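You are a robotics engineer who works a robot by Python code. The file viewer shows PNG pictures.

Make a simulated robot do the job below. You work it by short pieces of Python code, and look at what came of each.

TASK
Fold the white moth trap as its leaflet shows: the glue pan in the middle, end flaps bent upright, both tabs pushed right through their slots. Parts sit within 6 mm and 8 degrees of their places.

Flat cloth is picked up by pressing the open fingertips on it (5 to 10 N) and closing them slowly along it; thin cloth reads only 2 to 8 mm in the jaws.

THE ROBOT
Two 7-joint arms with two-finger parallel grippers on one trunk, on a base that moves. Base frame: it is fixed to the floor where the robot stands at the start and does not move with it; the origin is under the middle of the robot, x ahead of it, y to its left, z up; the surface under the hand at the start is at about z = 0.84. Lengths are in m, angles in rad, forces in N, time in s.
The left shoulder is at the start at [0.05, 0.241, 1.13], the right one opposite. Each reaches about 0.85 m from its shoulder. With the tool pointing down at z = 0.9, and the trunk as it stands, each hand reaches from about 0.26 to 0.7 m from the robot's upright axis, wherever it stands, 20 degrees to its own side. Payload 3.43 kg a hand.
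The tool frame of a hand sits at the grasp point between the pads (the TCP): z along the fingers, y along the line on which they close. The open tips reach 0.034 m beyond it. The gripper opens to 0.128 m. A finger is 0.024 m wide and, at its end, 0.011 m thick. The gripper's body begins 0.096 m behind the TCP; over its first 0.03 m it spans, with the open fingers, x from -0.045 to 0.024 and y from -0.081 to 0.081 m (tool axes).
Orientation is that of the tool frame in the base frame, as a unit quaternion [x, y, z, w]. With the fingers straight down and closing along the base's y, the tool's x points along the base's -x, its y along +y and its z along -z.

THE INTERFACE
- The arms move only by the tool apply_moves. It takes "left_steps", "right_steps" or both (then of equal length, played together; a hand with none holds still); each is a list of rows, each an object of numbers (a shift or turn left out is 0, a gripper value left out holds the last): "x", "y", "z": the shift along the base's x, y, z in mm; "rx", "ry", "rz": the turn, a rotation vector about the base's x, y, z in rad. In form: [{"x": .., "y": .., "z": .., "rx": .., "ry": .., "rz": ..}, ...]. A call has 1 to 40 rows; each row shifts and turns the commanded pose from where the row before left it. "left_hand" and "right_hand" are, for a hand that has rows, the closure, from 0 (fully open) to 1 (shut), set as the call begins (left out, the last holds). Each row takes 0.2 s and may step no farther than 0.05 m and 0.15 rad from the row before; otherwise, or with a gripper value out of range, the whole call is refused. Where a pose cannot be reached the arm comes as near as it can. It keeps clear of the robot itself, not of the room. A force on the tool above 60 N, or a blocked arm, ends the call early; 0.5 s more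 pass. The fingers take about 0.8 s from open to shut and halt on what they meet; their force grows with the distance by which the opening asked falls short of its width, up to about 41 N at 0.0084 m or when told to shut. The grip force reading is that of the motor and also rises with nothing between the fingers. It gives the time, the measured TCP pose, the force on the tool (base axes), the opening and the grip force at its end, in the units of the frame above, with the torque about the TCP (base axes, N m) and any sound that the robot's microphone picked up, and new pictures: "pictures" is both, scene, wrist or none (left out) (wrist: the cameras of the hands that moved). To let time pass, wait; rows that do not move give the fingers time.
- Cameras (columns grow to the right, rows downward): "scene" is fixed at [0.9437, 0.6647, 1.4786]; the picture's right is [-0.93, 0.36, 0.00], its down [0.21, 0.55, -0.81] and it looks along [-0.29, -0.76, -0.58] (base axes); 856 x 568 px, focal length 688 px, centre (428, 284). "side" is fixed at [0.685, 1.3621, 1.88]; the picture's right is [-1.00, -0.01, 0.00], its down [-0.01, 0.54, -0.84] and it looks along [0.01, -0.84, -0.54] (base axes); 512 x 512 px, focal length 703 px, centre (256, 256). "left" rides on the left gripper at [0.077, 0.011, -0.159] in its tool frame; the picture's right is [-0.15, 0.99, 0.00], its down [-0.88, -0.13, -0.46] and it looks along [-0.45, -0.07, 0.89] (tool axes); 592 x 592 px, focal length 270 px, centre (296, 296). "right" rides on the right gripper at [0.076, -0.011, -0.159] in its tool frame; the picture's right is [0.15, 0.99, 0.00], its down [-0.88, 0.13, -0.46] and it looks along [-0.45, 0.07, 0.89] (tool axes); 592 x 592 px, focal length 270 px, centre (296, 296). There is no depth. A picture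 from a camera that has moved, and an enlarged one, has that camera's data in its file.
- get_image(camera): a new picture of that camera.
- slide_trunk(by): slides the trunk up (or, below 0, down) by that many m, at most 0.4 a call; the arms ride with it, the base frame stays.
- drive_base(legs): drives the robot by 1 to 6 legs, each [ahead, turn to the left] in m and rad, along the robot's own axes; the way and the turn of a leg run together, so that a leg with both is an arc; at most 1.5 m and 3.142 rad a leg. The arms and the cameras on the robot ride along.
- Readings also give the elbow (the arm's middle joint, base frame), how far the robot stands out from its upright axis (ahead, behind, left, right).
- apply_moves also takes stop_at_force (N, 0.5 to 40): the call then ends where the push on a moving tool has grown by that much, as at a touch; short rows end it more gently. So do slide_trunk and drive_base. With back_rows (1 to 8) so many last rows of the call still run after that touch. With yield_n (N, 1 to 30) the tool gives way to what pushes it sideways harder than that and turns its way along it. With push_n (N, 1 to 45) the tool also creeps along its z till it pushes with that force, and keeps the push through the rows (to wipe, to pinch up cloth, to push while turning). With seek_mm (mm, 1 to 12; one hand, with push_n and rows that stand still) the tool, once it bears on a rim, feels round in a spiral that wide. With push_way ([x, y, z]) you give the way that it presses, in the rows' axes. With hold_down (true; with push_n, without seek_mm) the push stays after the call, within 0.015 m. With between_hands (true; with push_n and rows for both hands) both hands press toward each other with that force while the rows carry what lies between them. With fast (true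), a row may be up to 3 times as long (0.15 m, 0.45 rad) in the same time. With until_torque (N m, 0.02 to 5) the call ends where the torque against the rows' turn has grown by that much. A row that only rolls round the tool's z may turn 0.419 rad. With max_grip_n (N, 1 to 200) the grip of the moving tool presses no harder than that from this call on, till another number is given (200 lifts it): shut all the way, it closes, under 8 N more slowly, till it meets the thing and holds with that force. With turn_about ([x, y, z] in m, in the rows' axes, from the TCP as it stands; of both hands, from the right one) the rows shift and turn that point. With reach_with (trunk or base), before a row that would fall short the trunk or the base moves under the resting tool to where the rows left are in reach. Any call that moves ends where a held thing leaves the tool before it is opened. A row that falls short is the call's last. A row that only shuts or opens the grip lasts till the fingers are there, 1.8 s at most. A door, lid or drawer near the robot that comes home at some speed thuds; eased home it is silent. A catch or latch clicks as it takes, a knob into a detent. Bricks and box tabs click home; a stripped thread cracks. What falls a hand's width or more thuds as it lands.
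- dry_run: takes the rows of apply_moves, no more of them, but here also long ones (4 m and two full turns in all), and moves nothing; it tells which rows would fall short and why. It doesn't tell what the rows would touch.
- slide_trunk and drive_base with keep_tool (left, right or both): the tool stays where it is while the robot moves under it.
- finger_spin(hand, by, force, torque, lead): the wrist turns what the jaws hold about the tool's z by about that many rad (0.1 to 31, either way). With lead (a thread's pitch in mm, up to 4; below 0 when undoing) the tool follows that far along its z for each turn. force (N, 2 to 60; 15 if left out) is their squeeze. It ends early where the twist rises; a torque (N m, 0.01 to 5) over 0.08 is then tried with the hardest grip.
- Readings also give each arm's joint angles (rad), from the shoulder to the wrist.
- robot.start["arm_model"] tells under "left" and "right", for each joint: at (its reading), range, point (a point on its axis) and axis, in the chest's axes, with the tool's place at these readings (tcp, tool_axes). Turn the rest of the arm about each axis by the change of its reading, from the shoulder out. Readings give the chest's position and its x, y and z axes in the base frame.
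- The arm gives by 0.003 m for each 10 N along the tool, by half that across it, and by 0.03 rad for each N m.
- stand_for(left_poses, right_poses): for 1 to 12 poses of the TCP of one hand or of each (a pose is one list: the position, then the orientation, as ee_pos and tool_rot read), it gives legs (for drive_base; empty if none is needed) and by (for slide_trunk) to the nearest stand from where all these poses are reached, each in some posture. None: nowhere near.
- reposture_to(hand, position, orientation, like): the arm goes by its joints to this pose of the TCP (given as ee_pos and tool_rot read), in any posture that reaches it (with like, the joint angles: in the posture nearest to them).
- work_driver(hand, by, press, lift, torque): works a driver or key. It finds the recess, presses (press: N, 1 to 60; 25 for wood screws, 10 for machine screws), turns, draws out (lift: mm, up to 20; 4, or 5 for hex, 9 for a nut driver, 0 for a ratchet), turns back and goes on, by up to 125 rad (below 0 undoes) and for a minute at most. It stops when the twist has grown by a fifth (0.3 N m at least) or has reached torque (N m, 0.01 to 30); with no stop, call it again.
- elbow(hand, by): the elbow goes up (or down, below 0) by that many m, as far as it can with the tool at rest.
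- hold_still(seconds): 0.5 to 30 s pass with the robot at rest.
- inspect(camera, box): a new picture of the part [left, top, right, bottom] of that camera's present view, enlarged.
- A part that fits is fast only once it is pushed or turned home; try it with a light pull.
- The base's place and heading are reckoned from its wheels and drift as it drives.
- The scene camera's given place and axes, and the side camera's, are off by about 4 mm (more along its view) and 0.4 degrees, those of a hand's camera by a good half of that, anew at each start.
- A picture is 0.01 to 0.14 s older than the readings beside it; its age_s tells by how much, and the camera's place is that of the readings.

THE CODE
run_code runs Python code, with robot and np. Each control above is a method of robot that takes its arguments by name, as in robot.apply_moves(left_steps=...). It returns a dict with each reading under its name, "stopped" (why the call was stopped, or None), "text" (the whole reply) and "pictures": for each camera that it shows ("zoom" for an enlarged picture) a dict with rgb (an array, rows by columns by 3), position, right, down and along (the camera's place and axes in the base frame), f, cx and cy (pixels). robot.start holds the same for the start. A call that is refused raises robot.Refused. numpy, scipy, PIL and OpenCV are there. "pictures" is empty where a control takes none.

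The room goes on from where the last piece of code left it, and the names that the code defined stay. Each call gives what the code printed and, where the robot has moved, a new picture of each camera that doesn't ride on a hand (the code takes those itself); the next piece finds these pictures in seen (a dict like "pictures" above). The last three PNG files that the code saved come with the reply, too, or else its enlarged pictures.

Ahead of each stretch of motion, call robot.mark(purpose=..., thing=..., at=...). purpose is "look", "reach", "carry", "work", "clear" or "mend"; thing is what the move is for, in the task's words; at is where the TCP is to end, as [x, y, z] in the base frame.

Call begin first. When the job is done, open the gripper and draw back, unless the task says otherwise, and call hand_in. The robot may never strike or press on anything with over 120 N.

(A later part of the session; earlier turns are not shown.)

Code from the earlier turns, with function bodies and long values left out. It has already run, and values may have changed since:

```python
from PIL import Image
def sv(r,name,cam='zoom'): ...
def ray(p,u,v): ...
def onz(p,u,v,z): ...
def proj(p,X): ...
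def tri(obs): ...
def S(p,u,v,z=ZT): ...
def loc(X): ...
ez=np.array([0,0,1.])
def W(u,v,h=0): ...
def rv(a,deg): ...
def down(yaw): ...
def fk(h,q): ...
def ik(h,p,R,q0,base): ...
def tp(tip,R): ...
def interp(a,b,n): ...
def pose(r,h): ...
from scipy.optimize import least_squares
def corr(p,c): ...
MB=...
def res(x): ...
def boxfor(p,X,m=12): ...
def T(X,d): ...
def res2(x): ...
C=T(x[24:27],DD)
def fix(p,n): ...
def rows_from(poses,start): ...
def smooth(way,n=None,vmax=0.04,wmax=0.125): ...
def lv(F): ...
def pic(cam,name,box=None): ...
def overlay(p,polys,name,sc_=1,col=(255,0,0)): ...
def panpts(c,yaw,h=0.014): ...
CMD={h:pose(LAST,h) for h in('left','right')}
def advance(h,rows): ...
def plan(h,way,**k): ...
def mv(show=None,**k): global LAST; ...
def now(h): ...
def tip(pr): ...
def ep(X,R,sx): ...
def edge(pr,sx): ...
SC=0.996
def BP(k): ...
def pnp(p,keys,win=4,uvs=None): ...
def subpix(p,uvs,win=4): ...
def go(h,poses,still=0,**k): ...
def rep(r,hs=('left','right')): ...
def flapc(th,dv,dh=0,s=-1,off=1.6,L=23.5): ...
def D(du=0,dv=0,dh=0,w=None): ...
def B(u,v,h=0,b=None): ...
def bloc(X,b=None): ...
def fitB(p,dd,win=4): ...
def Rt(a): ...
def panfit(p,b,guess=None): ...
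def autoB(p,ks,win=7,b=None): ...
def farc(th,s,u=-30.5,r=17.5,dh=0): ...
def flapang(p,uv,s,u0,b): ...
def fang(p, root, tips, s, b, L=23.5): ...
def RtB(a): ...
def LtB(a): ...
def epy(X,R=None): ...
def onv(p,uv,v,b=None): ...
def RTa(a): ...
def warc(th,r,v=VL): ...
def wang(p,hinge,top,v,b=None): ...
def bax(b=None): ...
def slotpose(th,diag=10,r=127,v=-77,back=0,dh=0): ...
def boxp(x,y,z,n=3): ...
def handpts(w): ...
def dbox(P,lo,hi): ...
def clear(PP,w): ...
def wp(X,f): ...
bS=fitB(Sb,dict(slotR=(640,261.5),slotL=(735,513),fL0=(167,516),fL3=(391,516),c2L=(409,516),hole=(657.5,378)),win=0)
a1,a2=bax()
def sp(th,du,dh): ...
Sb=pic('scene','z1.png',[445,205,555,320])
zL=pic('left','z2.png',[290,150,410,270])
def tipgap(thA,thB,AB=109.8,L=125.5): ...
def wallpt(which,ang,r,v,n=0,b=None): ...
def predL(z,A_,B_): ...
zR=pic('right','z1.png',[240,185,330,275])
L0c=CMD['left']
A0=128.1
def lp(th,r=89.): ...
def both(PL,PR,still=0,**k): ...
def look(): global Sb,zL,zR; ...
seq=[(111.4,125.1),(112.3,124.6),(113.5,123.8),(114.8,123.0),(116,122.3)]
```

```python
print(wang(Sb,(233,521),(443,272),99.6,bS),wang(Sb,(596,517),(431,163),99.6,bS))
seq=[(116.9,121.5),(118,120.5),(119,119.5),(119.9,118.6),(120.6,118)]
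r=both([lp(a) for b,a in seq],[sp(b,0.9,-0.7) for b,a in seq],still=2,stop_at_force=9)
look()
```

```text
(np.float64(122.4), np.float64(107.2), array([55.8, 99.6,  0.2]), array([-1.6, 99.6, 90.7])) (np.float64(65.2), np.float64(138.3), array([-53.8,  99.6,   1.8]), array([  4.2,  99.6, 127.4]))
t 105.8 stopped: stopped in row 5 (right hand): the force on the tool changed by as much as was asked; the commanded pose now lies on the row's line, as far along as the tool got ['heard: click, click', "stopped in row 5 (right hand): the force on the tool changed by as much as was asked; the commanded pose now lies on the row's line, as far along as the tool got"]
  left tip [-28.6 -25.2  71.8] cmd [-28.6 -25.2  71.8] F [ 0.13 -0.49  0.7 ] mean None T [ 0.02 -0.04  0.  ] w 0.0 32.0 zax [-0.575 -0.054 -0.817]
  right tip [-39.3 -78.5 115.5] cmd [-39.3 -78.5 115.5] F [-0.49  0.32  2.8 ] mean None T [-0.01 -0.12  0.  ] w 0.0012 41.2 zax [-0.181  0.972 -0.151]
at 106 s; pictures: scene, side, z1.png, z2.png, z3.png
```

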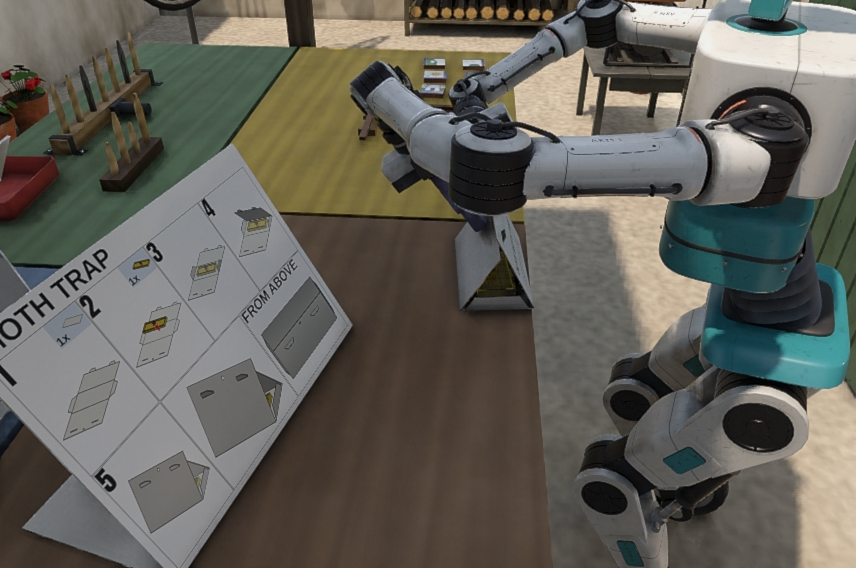

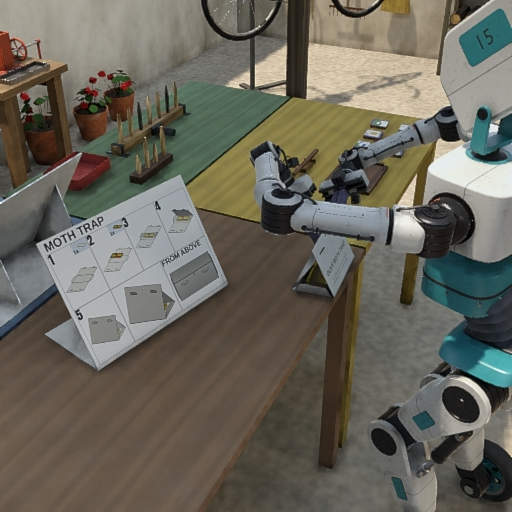

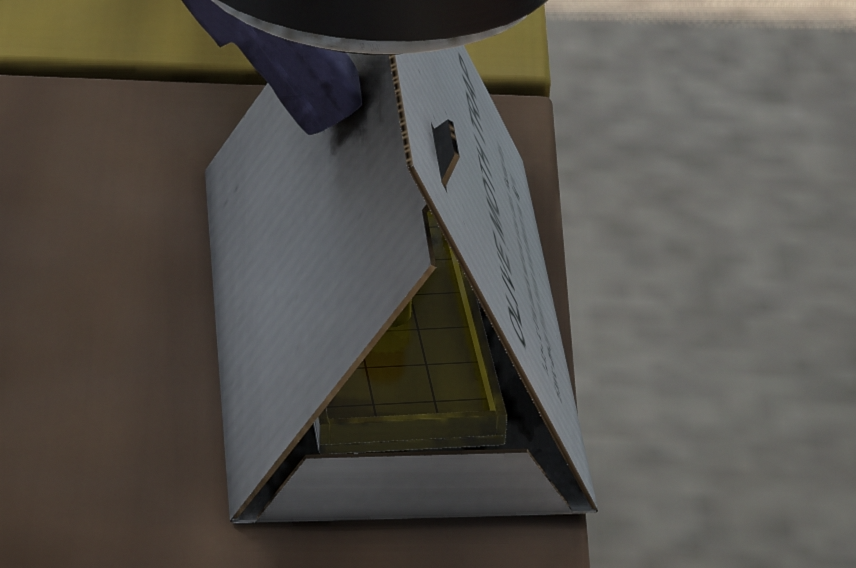

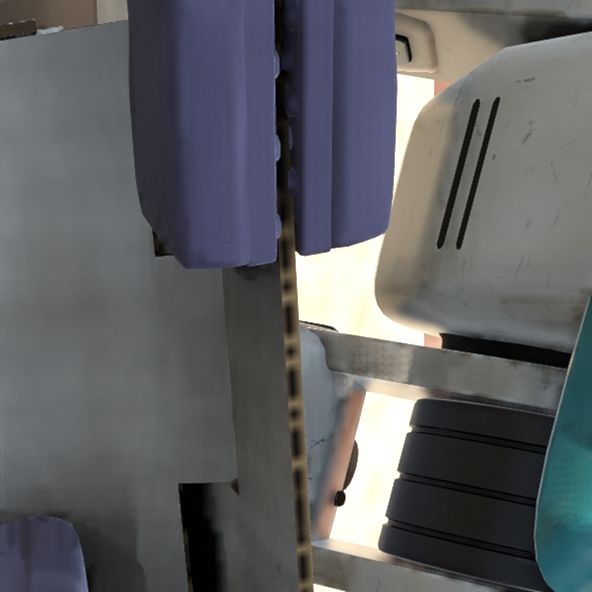

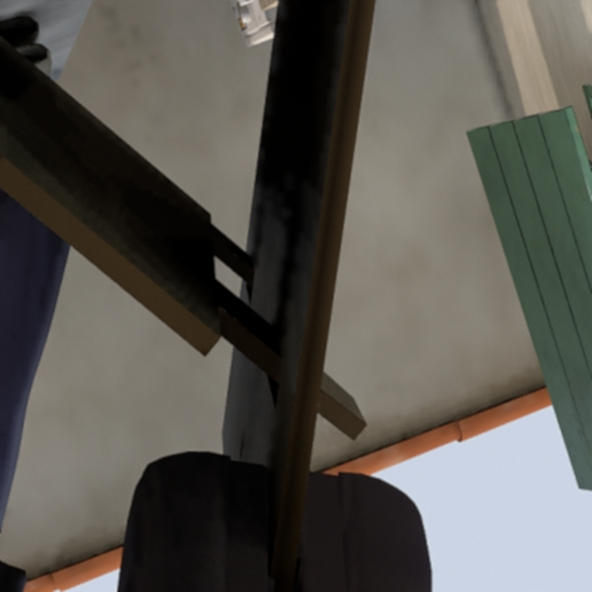

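```python
def state(Sb,hA,tA,hB,tB):
    wa=wang(Sb,hA,tA,99.6,bS);wb=wang(Sb,hB,tB,99.6,bS);d=wa[2]-wb[2];fl=np.degrees(np.arctan2(d[2],d[0]))
    A_,B_=wa[0]-fl,wb[0]-fl;dd=109.8*np.sin(np.radians(B_))/np.sin(np.radians(A_-B_));print('floor',round(fl,1),'A',round(A_,1),'B',round(B_,1),'gap',round(dd-109.2,1))
state(Sb,(231,520),(434,266),(595,510),(410,164))
def Db(du,dh): 
    d=du*a1+dh*ez;return dict(x=float(d[0]),y=float(d[1]),z=float(d[2]))
ims=[]
for k in range(3):
    r=mv(right_steps=[Db(0.65,-1.1)]*2+[{}]*2,show=['right'])
    zR=pic('right',None,[265,200,335,270]);ims.append(zR['rgb'][180:480,100:420])
    if np.linalg.norm(r['right_mean force'])>16: break
Image.fromarray(np.hstack(ims)).save('z2.png');Sb=pic('scene','z1.png',[445,205,555,320])
```

```text
floor -2.0 A 123.0 B 64.7 gap 7.5
t 106.7 stopped: None []
  right tip [-39.1 -78.5 115.4] cmd [-38.  -78.4 113.3] F [-1.92 -0.39  5.9 ] mean [-2.04 -1.07  6.81] T [-0.04 -0.11 -0.01] w 0.0012 40.8 zax [-0.183  0.972 -0.15 ]
t 107.9 stopped: None []
  right tip [-38.  -78.4 115.4] cmd [-36.7 -78.3 111.1] F [-3.45 -2.04 10.9 ] mean [-3.66 -1.65 10.55] T [-0.09 -0.13 -0.07] w 0.0012 40.3 zax [-0.183  0.972 -0.15 ]
t 108.7 stopped: None []
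  right tip [-37.3 -78.2 114.3] cmd [-35.4 -78.2 108.9] F [-5.38 -2.44 13.7 ] mean [-5.49 -2.5  13.43] T [-0.13 -0.11  0.05] w 0.0012 41.6 zax [-0.186  0.971 -0.148]
at 109 s; pictures: scene, side, z2.png, z1.png
```

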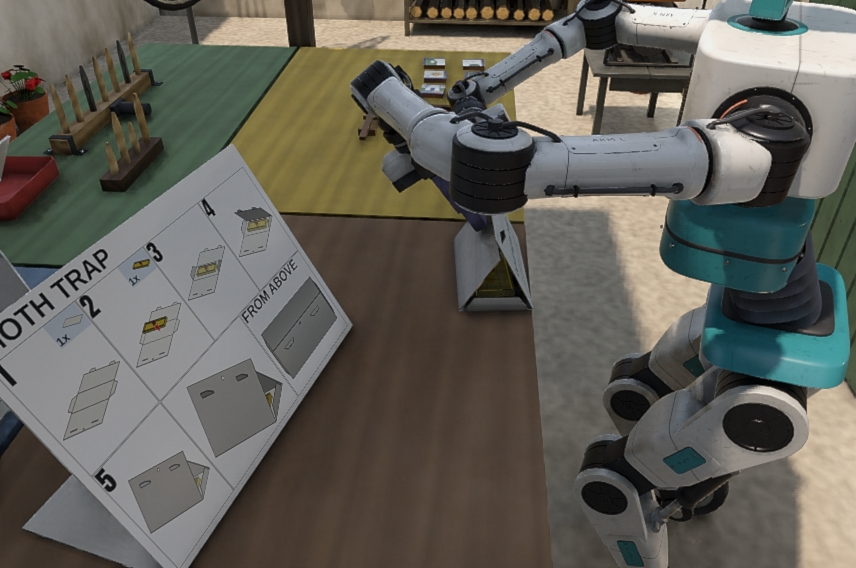

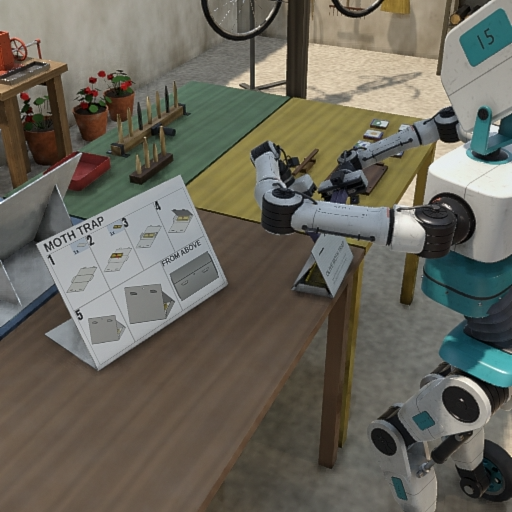

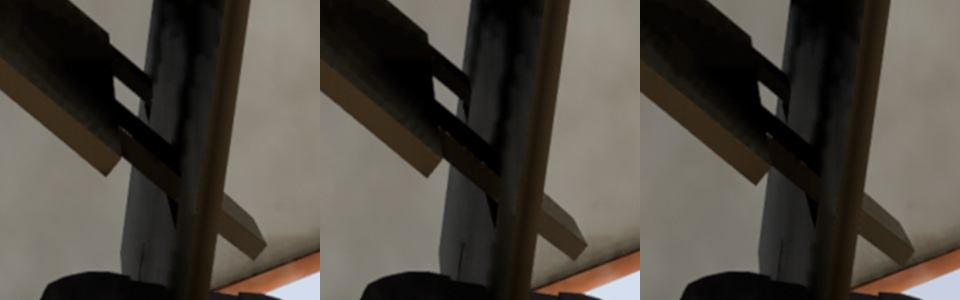

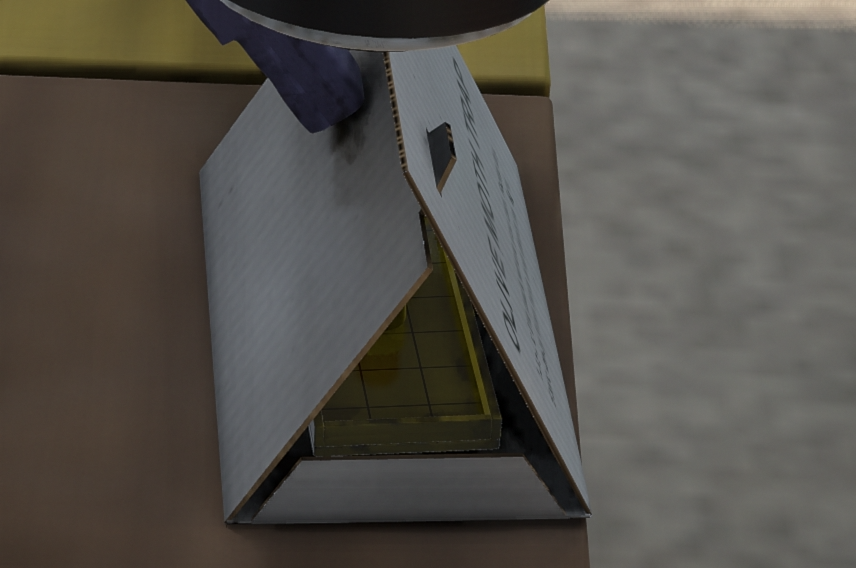

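```python
state(Sb,(225,521),(431,266),(590,515),(406,171))
def Dr(du,dh,deg):
    o=Db(du,dh);w=a2*np.radians(deg);o.update(rx=float(w[0]),ry=float(w[1]),rz=float(w[2]));return o
r=mv(right_steps=[Dr(0.8,-0.95,0.35)]*5+[{}]*2,left_steps=[Db(1.6,1.1)]*5+[{}]*2)
look()
```

```text
floor -1.2 A 122.5 B 63.9 gap 6.3
t 110.8 stopped: None ['heard: click, click']
  left tip [-21.3 -23.1  77.6] cmd [-20.7 -24.4  77.3] F [-0.27  0.09 -0.3 ] mean [ 0.03 -0.09 -0.16] T [-0.03  0.01 -0.05] w 0.0 32.5 zax [-0.572 -0.056 -0.818]
  right tip [-32.6 -77.4 112.5] cmd [-31.6 -77.8 104.2] F [-4.7  -1.32 15.4 ] mean [-4.51 -1.39 15.34] T [ 0.05 -0.23  0.05] w 0.0012 40.7 zax [-0.191  0.971 -0.143]
at 111 s; pictures: scene, side, z1.png, z2.png, z3.png
```

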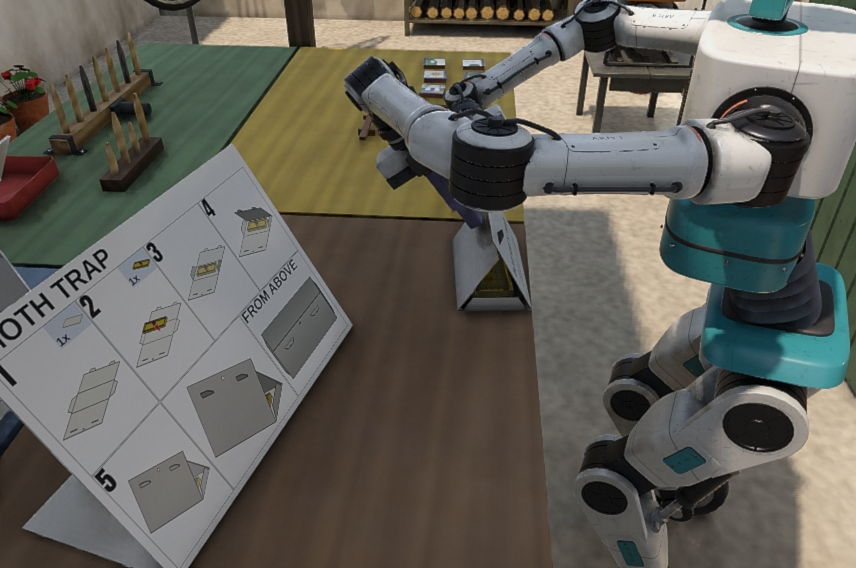

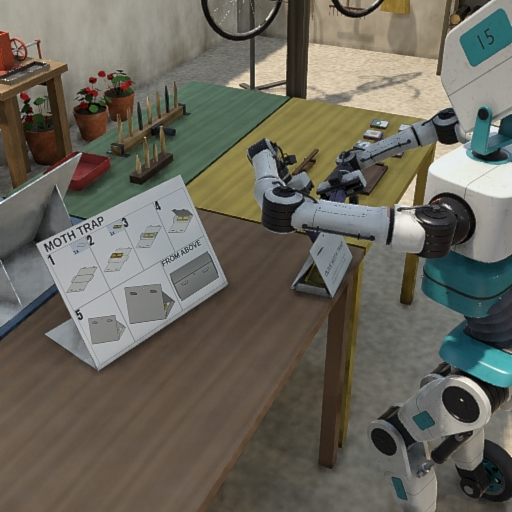

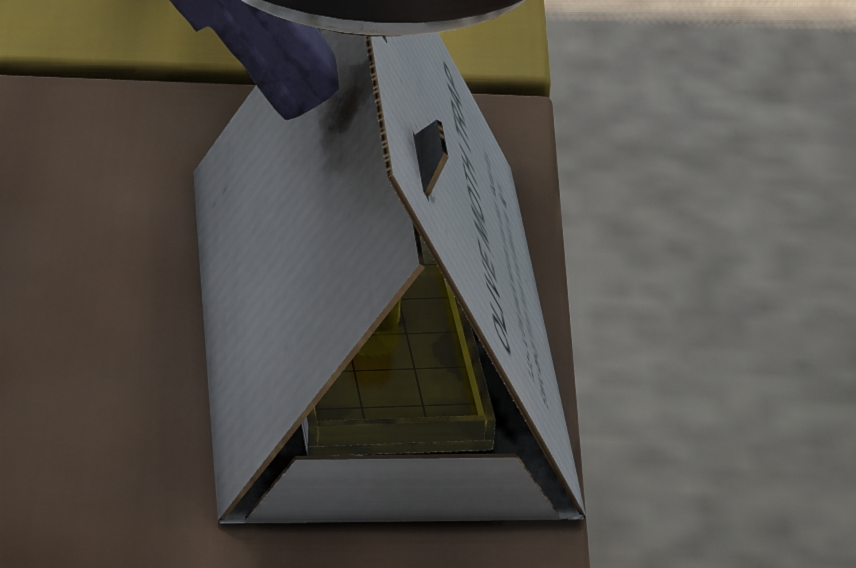

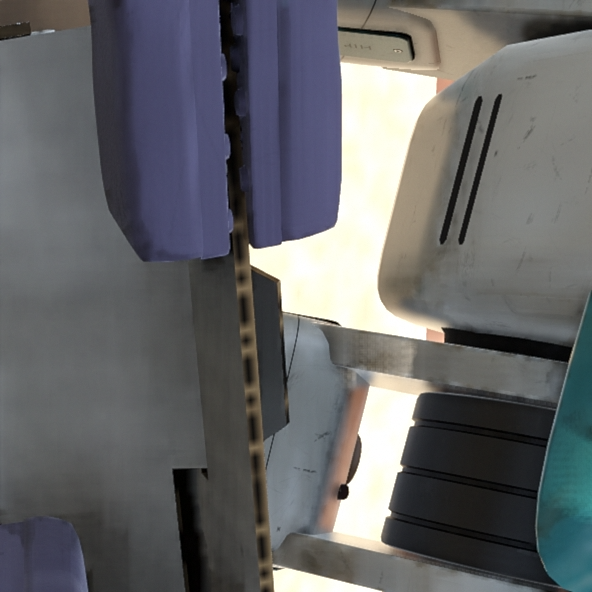

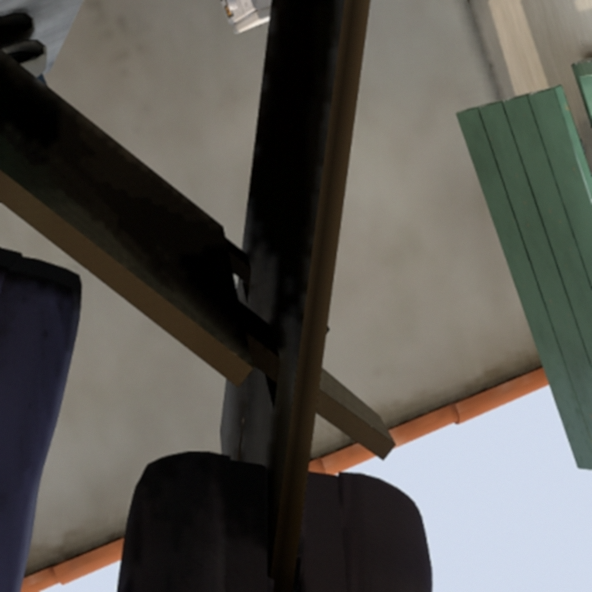

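```python
state(Sb,(220,521),(422,264),(583,516),(389,177))
r=mv(right_steps=[Dr(0.72,-0.7,0.32)]*5+[{}]*2,show=['right'])
look()
```

```text
floor -1.0 A 121.6 B 62.5 gap 4.4
t 112.3 stopped: None []
  right tip [-28.7 -77.9 111.1] cmd [-28.2 -77.4 100.8] F [-4.7  -1.32 18.8 ] mean [-4.59 -1.34 19.1 ] T [ 0.02 -0.29 -0.01] w 0.0015 40.9 zax [-0.195  0.972 -0.132]
at 112 s; pictures: scene, side, z1.png, z2.png, z3.png
```

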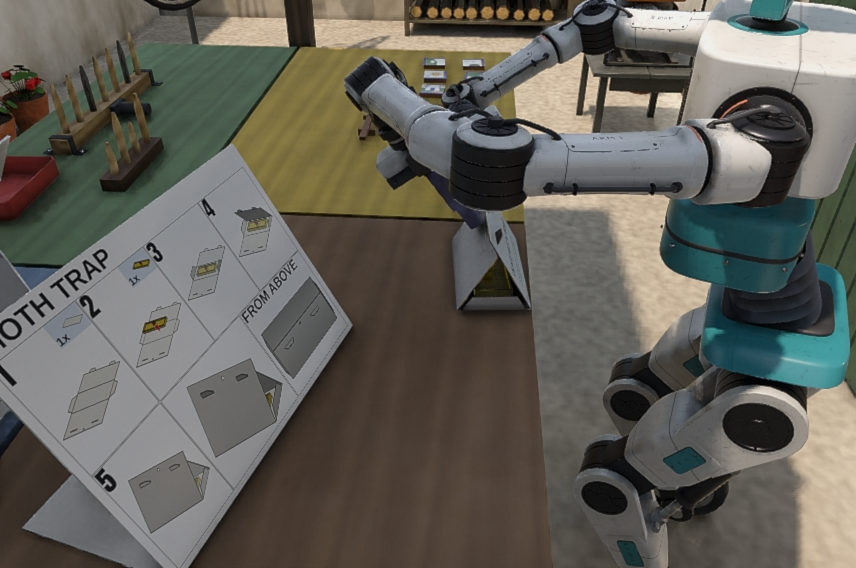

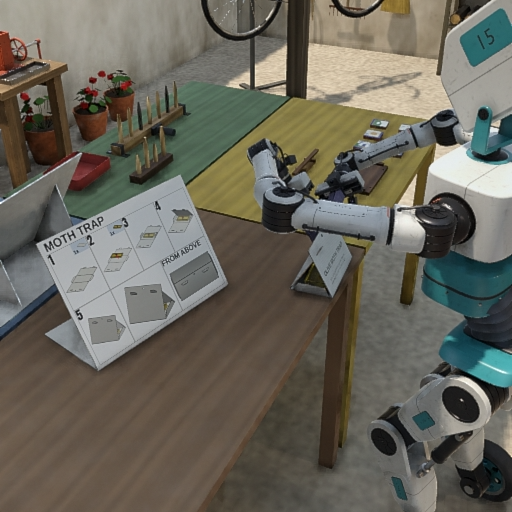

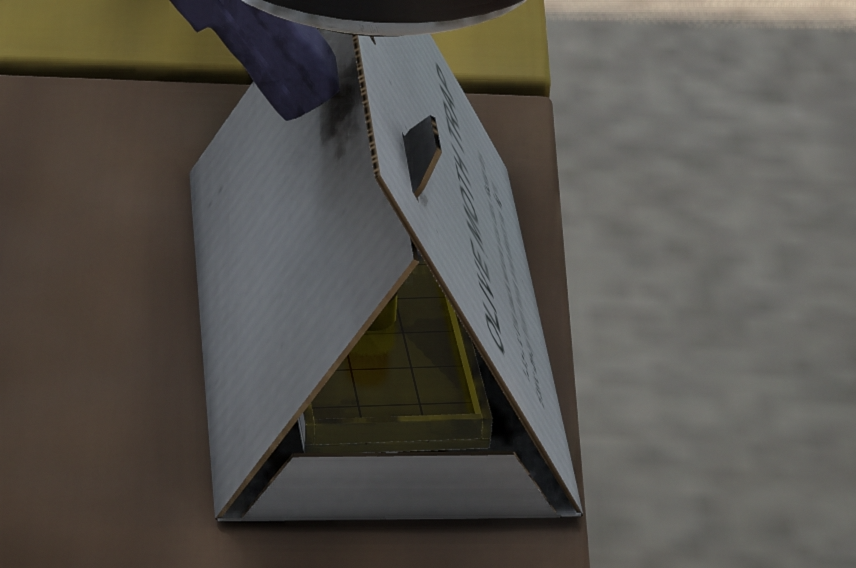

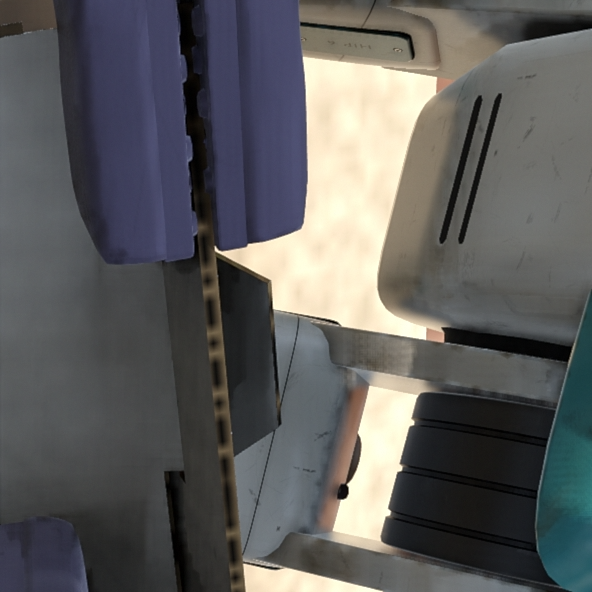

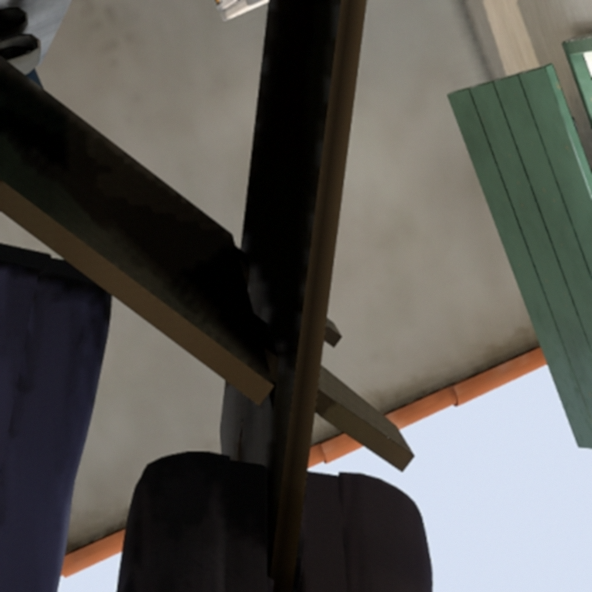

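```python
def Dr2(du,dh,deg,roll):
    o=Db(du,dh);w=a2*np.radians(deg)+a1*np.radians(roll);o.update(rx=float(w[0]),ry=float(w[1]),rz=float(w[2]));return o
r=mv(right_steps=[Dr2(0.6,-0.5,0.15,-0.15)]*4+[{}]*2,show=['right'])
look()
```

```text
t 113.6 stopped: None []
  right tip [-27.7 -75.1 110.2] cmd [-25.8 -77.3  98.5] F [-4.16 -0.61 21.5 ] mean [-4.69 -1.5  22.26] T [ 0.06 -0.27  0.05] w 0.0015 40.9 zax [-0.194  0.971 -0.14 ]
at 114 s; pictures: scene, side, z1.png, z2.png, z3.png
```

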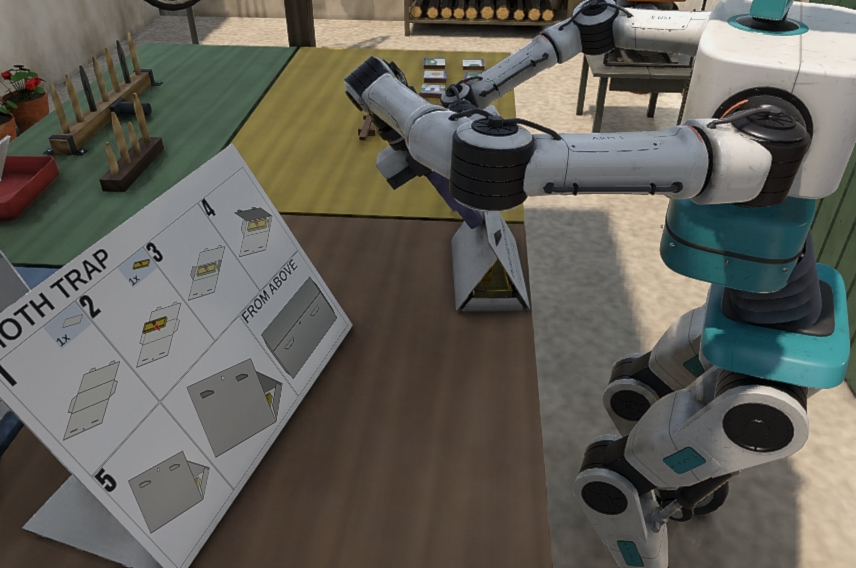

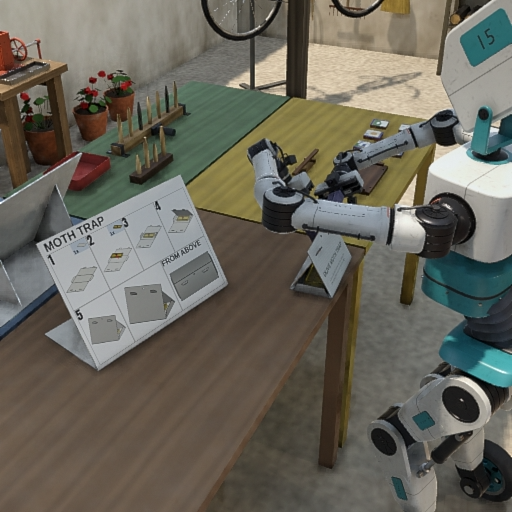

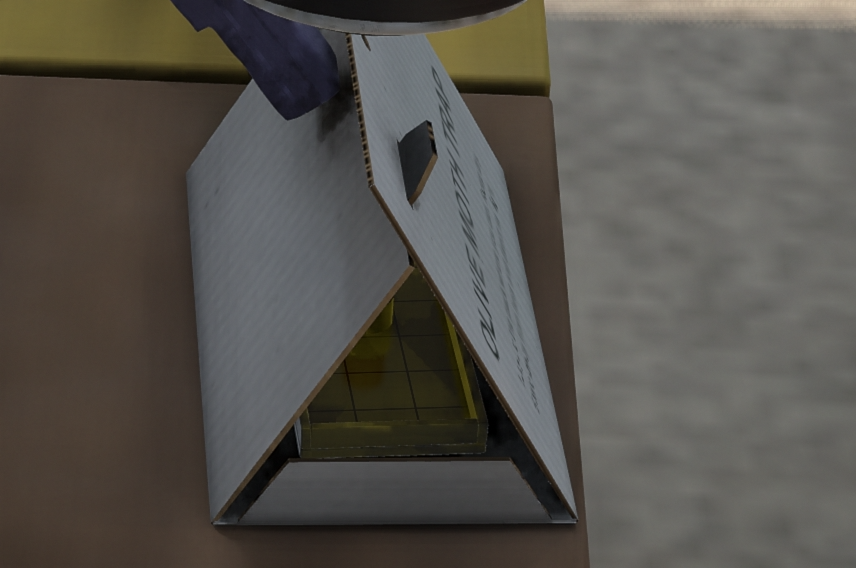

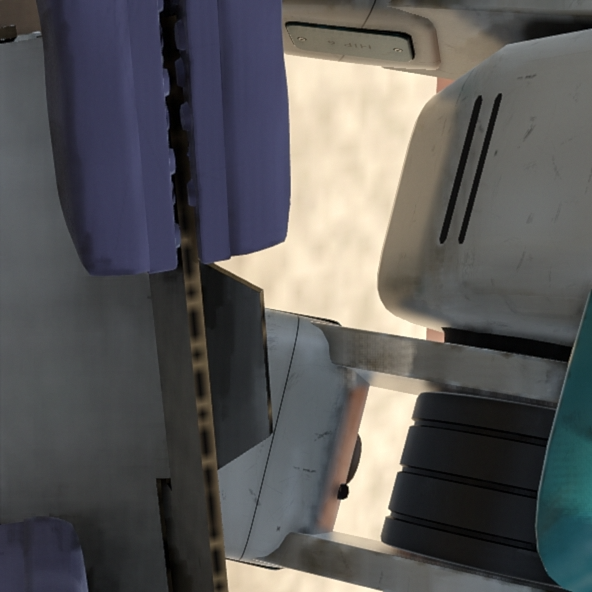

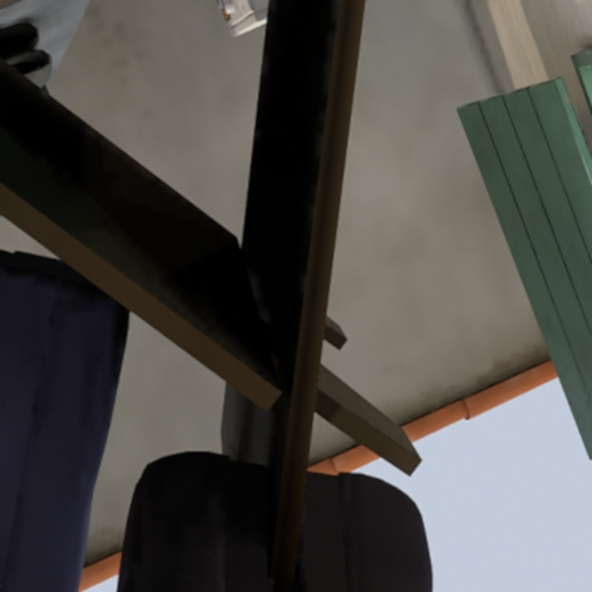

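```python
state(Sb,(213,522),(411,267),(576,520),(370,186))
robot.mark(purpose='clear',thing='slot wall of the trap',at=slotpose(120,back=70)[0].tolist())
r=mv(right_steps=[Dr2(-0.4*k,2.1*k,-0.2*k,0) for k in(0.7,1.2,1.2,1.2,0.7)]+[{}]*2,show=['right'])
look()
```

```text
floor -0.4 A 120.7 B 60.4 gap 0.7
t 115.1 stopped: None []
  right tip [-27.2 -75.3 110.5] cmd [-27.7 -77.5 108.9] F [0.81 1.07 1.6 ] mean [1.05 1.38 2.27] T [ 0.23 -0.2   0.03] w 0.0013 41.0 zax [-0.187  0.971 -0.147]
at 115 s; pictures: scene, side, z1.png, z2.png, z3.png
```

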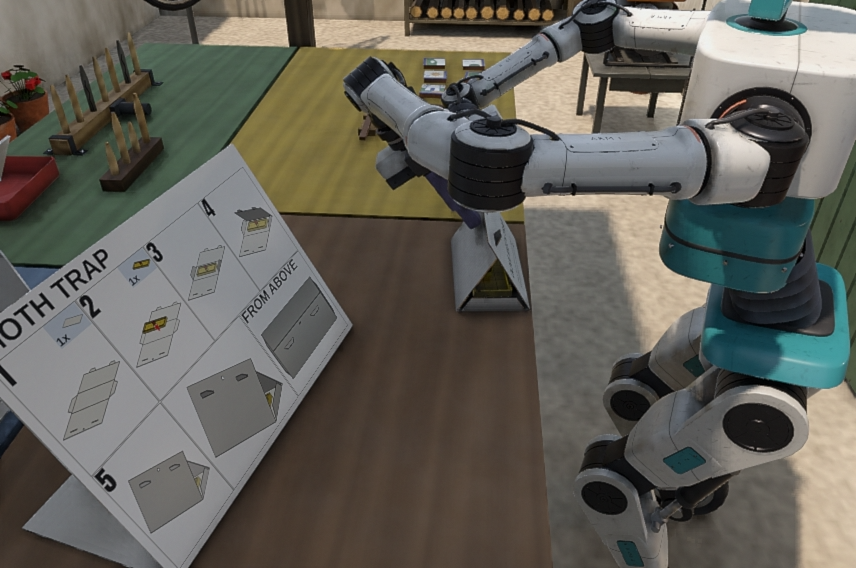

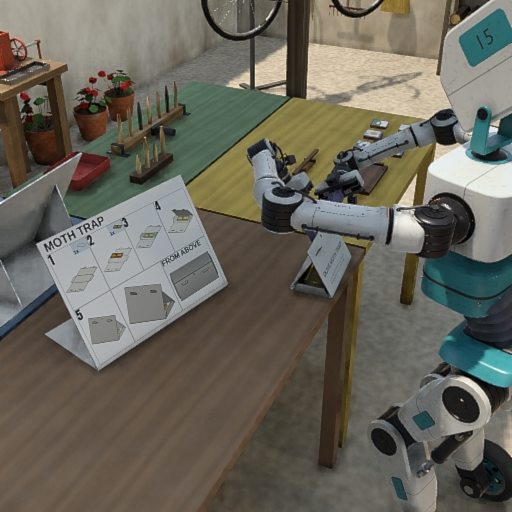

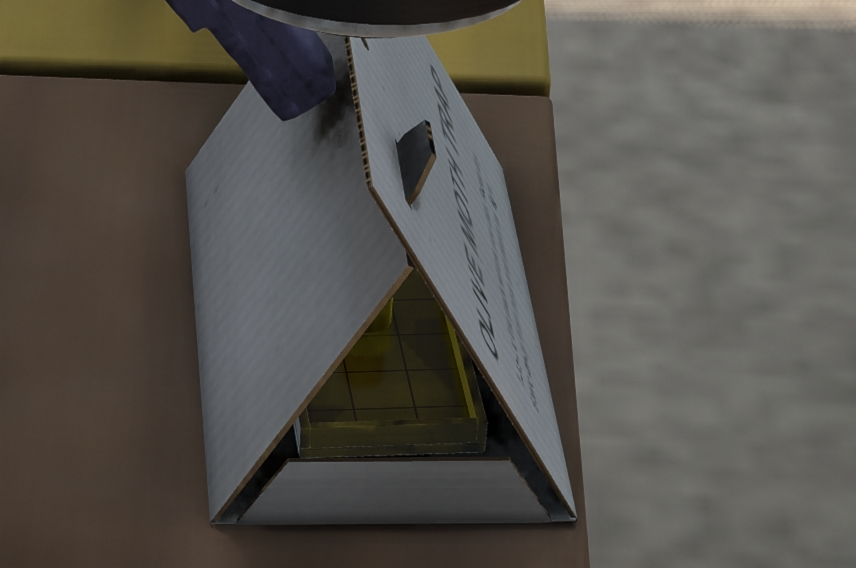

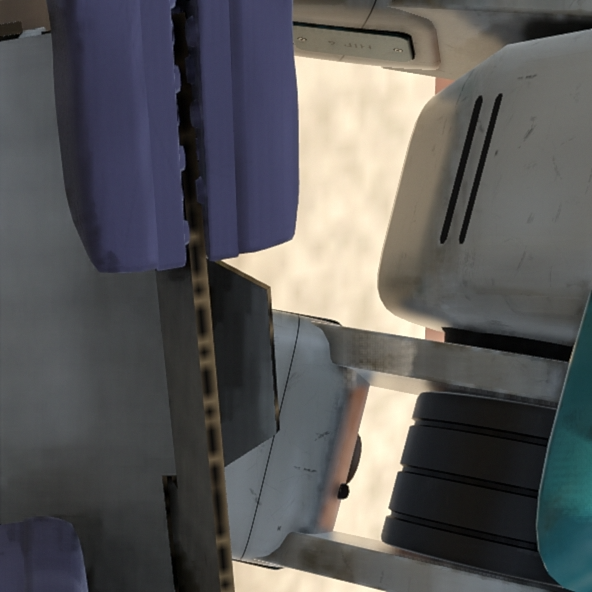

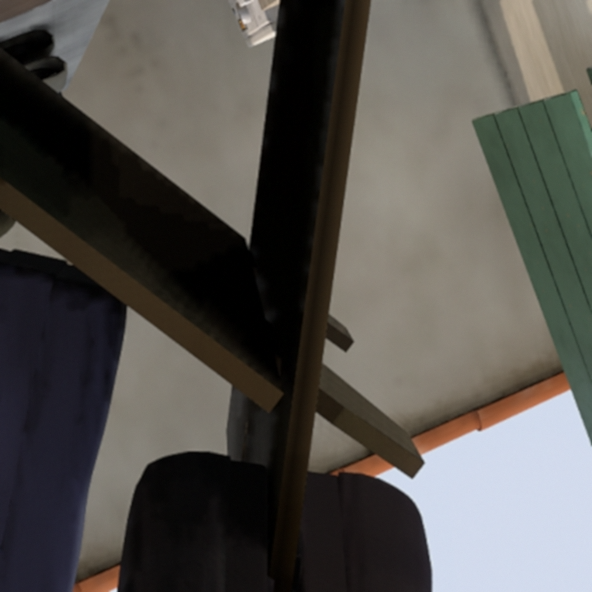

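```python
r=mv(right_steps=[{}],right_hand=0.88,show=['right'])
pR,RR=CMD['right'];pL,RL=CMD['left']
tR=(pR-0.075*RR[:,2]+0.085*ez-0.02*a1,RR);tL=(pL+0.05*a1+0.10*ez,RL)
robot.mark(purpose='clear',thing='moth trap',at=tR[0].tolist())
PR=smooth([CMD['right'],(pR-0.042*RR[:,2]+0.003*ez,RR)],n=4);PL=smooth([CMD['left'],(pL+0.036*a1+0.045*ez,RL)],n=4)
d=robot.dry_run(left_steps=rows_from(PL+[tL],CMD['left']),right_steps=rows_from(PR+[tR],CMD['right']))['text'];print(d)
if 'every row' in d:
    r=both(PL,PR)
    Sb=pic('scene','z1.png',[440,205,550,320]);Rb=pic('right','z2.png',[110,50,350,260]);Lb=pic('left','z3.png',[140,110,400,370])
```

```text
t 115.9 stopped: None []
  right tip [-27.5 -76.9 108.9] cmd [-27.7 -77.5 108.9] F [-0.04  0.09  0.3 ] mean [0.46 0.92 1.42] T [-0.    0.01 -0.03] w 0.0154 0.0 zax [-0.187  0.97  -0.153]
every row is in reach
t 117.5 stopped: None []
  left tip [ 13.8 -18.6 121.6] cmd [ 15.2 -20.9 122.3] F [-0.13  0.27 -1.  ] mean None T [0.03 0.01 0.02] w 0.0 31.7 zax [-0.573 -0.055 -0.818]
  right tip [ -19.4 -118.6  119. ] cmd [ -19.8 -118.2  118.5] F [0.05 0.13 0.8 ] mean None T [ 0.   -0.03 -0.02] w 0.0154 0.0 zax [-0.188  0.97  -0.155]
at 118 s; pictures: scene, side, z1.png, z2.png, z3.png
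```

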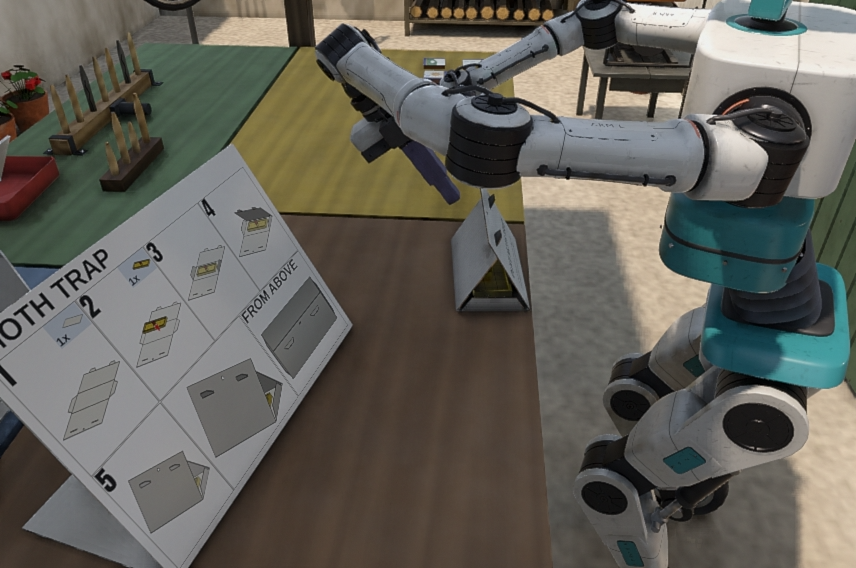

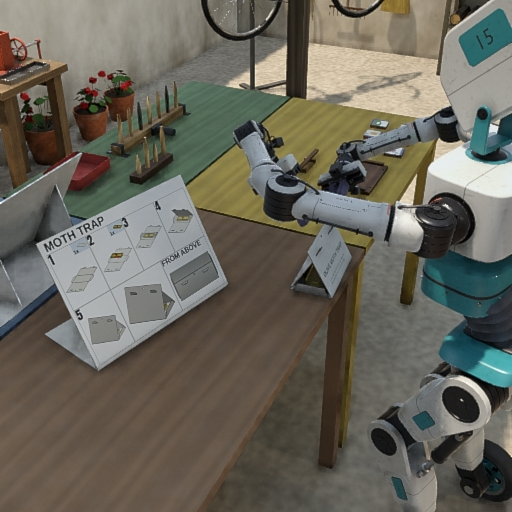

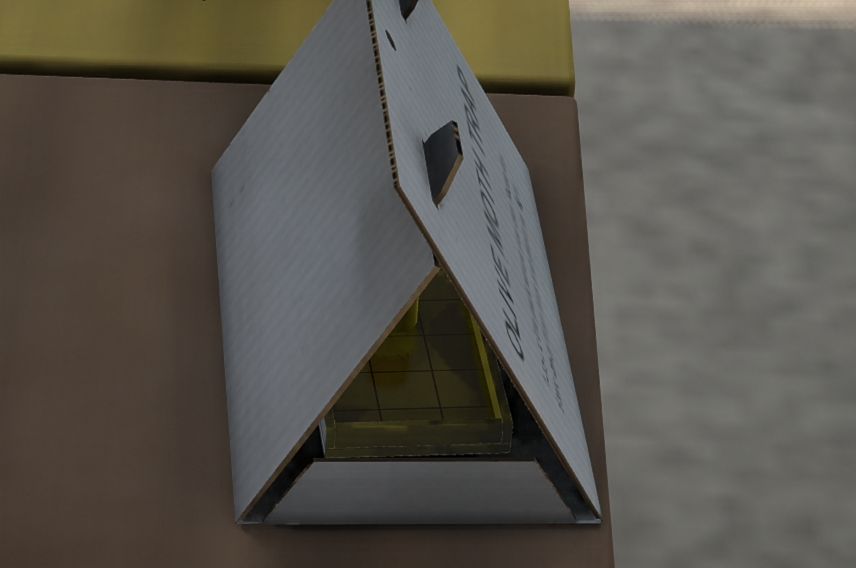

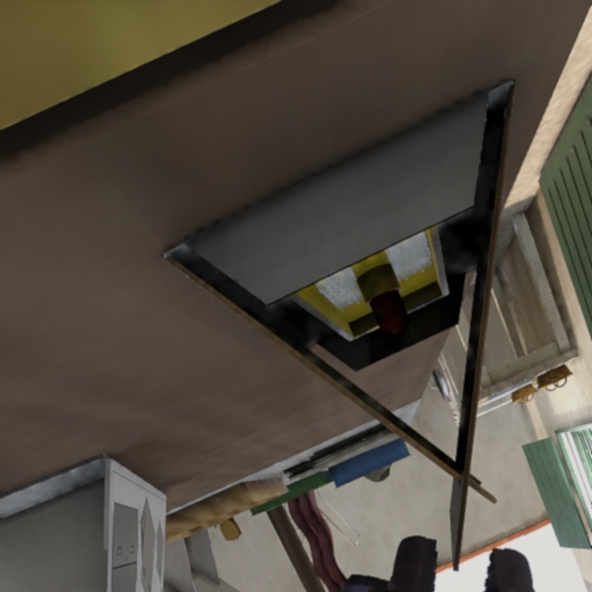

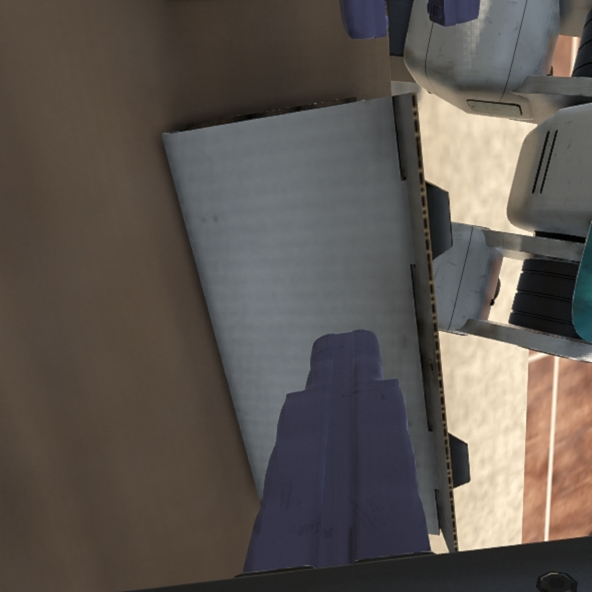

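```python
MB.update(c1R=(55.6,-100),c2R=(-55.6,-100),c1L=(55.3,100.5),c2L=(-55.3,100.5))
BL=np.array([-45,-4.5,5.6])
def fitB0(p,dd,h):
    ks=list(dd);uv=np.array([dd[k] for k in ks])
    s=least_squares(lambda x:(proj(p,np.array([B(MB[k][0]*SC,MB[k][1]*SC,h,x) for k in ks]))-uv).ravel(),BL);print(s.x,s.cost);return np.r_[s.x,h]
bS=fitB0(Sb,dict(c1L=(238,522),c2L=(600,520),c1R=(212,172),c2R=(528,168)),0.6)
state(Sb,(238,522),(436,267),(600,520),(395,185))
print('left flap',fang(Sb,[(263,522),(577,521)],[(315,460),(535,460)],1,bS))
print('pan near end (rim)',[bloc(onz(Sb,*a,C[2]+0.0125),bS) for a in[(326,424),(512,422)]],'bottom',[bloc(onz(Sb,*a,C[2]+0.001),bS) for a in[(327,457),(510,453)]])
bR=fitB(Rb,dict(c1R=(163,255),c2R=(513,81),fR0=(186,243),fR3=(490,91)),win=0)
print('right flap',fang(Rb,[(186,243),(490,91)],[(267,303),(474,205)],-1,bR))
z=pic('scene',None,[455,270,530,320]);im=np.clip(255*(z['rgb']/255.)**0.55,0,255).astype(np.uint8);Image.fromarray(im).save('z1.png')
z=pic('left',None,[200,130,330,190]);Image.fromarray(np.clip(255*(z['rgb']/255.)**0.6,0,255).astype(np.uint8)).save('z2.png');print('Lcam',bloc(z['position'],bS))
z=pic('side','z3.png',[275,215,365,305])
```

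```text
[-43.1264  -2.9131   5.9039] 4.725200749401789
floor -0.1 A 120.5 B 60.4 gap 0.9
left flap (array([89.2, -0.4, -0.8]), np.float64(0.3))
pan near end (rim) [array([26.6, 66.6, 12.5]), array([-30.8,  65.9,  12.5])] bottom [array([25.9, 68.2,  1. ]), array([-31. ,  66.4,   1. ])]
blank [-45.4528  -1.9865   5.431   -0.7826] 2.57
right flap (array([90. , -0.1,  1.2]), np.float64(12.8))
Lcam [157.8 -97.6 286.8]
at 118 s; pictures: z1.png, z2.png, z3.png
```

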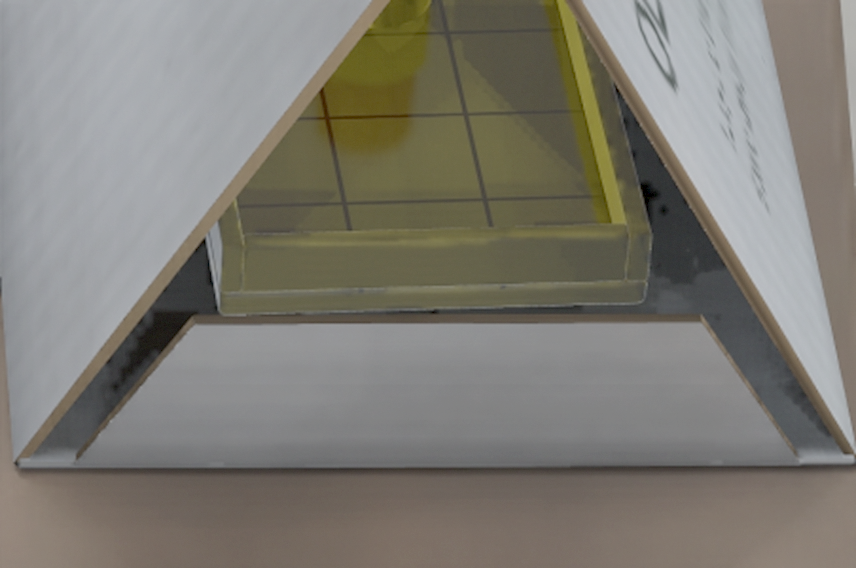

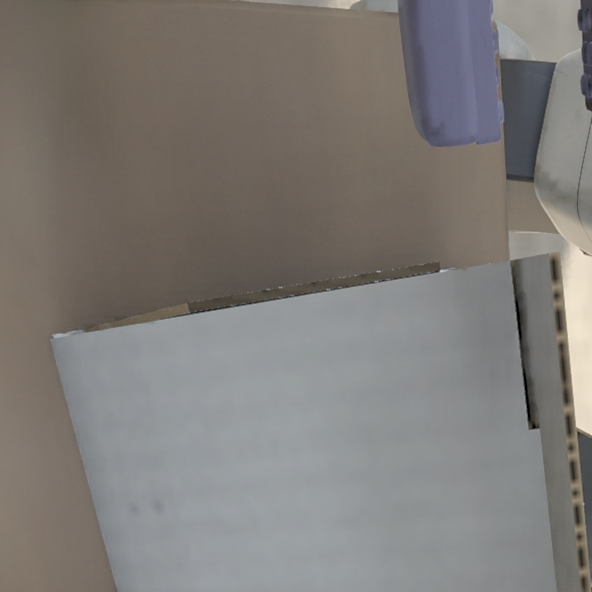

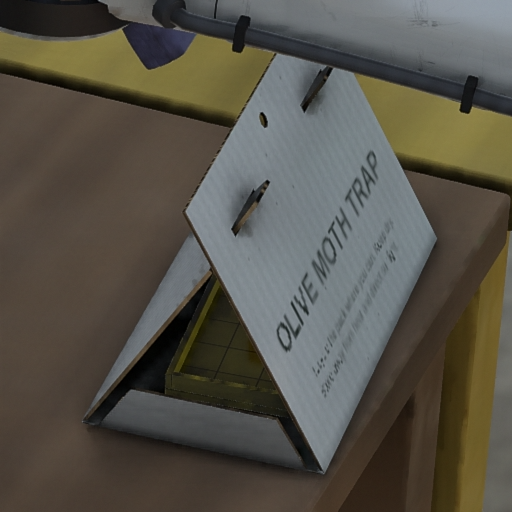

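```python
tL=(CMD['left'][0]+0.085*ez+0.0*a1+0.02*a2,rv(a2,-10)@RL)
PL=smooth([CMD['left'],tL],n=6);PR=smooth([CMD['right'],(tR[0]-0.02*a2,RR)],n=6)
d=robot.dry_run(left_steps=rows_from(PL,CMD['left']),right_steps=rows_from(PR,CMD['right']))['text'];print(d)
if 'every row' in d:
    robot.mark(purpose='clear',thing='moth trap',at=PR[-1][0].tolist())
    r=both(PL,PR,left_hand=0.0,right_hand=0.0)
    S2=pic('scene','z1.png',[440,205,550,320]);z=pic('side','z2.png',[275,215,365,305])
```

```text
every row is in reach
t 119.1 stopped: None []
  left tip [ 19.2   0.2 206.7] cmd [ 18.3  -0.5 204.4] F [ 0.22 -0.45 -0.3 ] mean None T [-0.01  0.   -0.01] w 0.1279 0.2 zax [-0.421 -0.043 -0.906]
  right tip [ -31.1 -172.8  204.4] cmd [ -31.5 -172.   205.7] F [ 0.62 -0.58 -0.6 ] mean None T [-0.    0.01 -0.02] w 0.1279 0.0 zax [-0.188  0.97  -0.157]
at 119 s; pictures: scene, side, z1.png, z2.png
```

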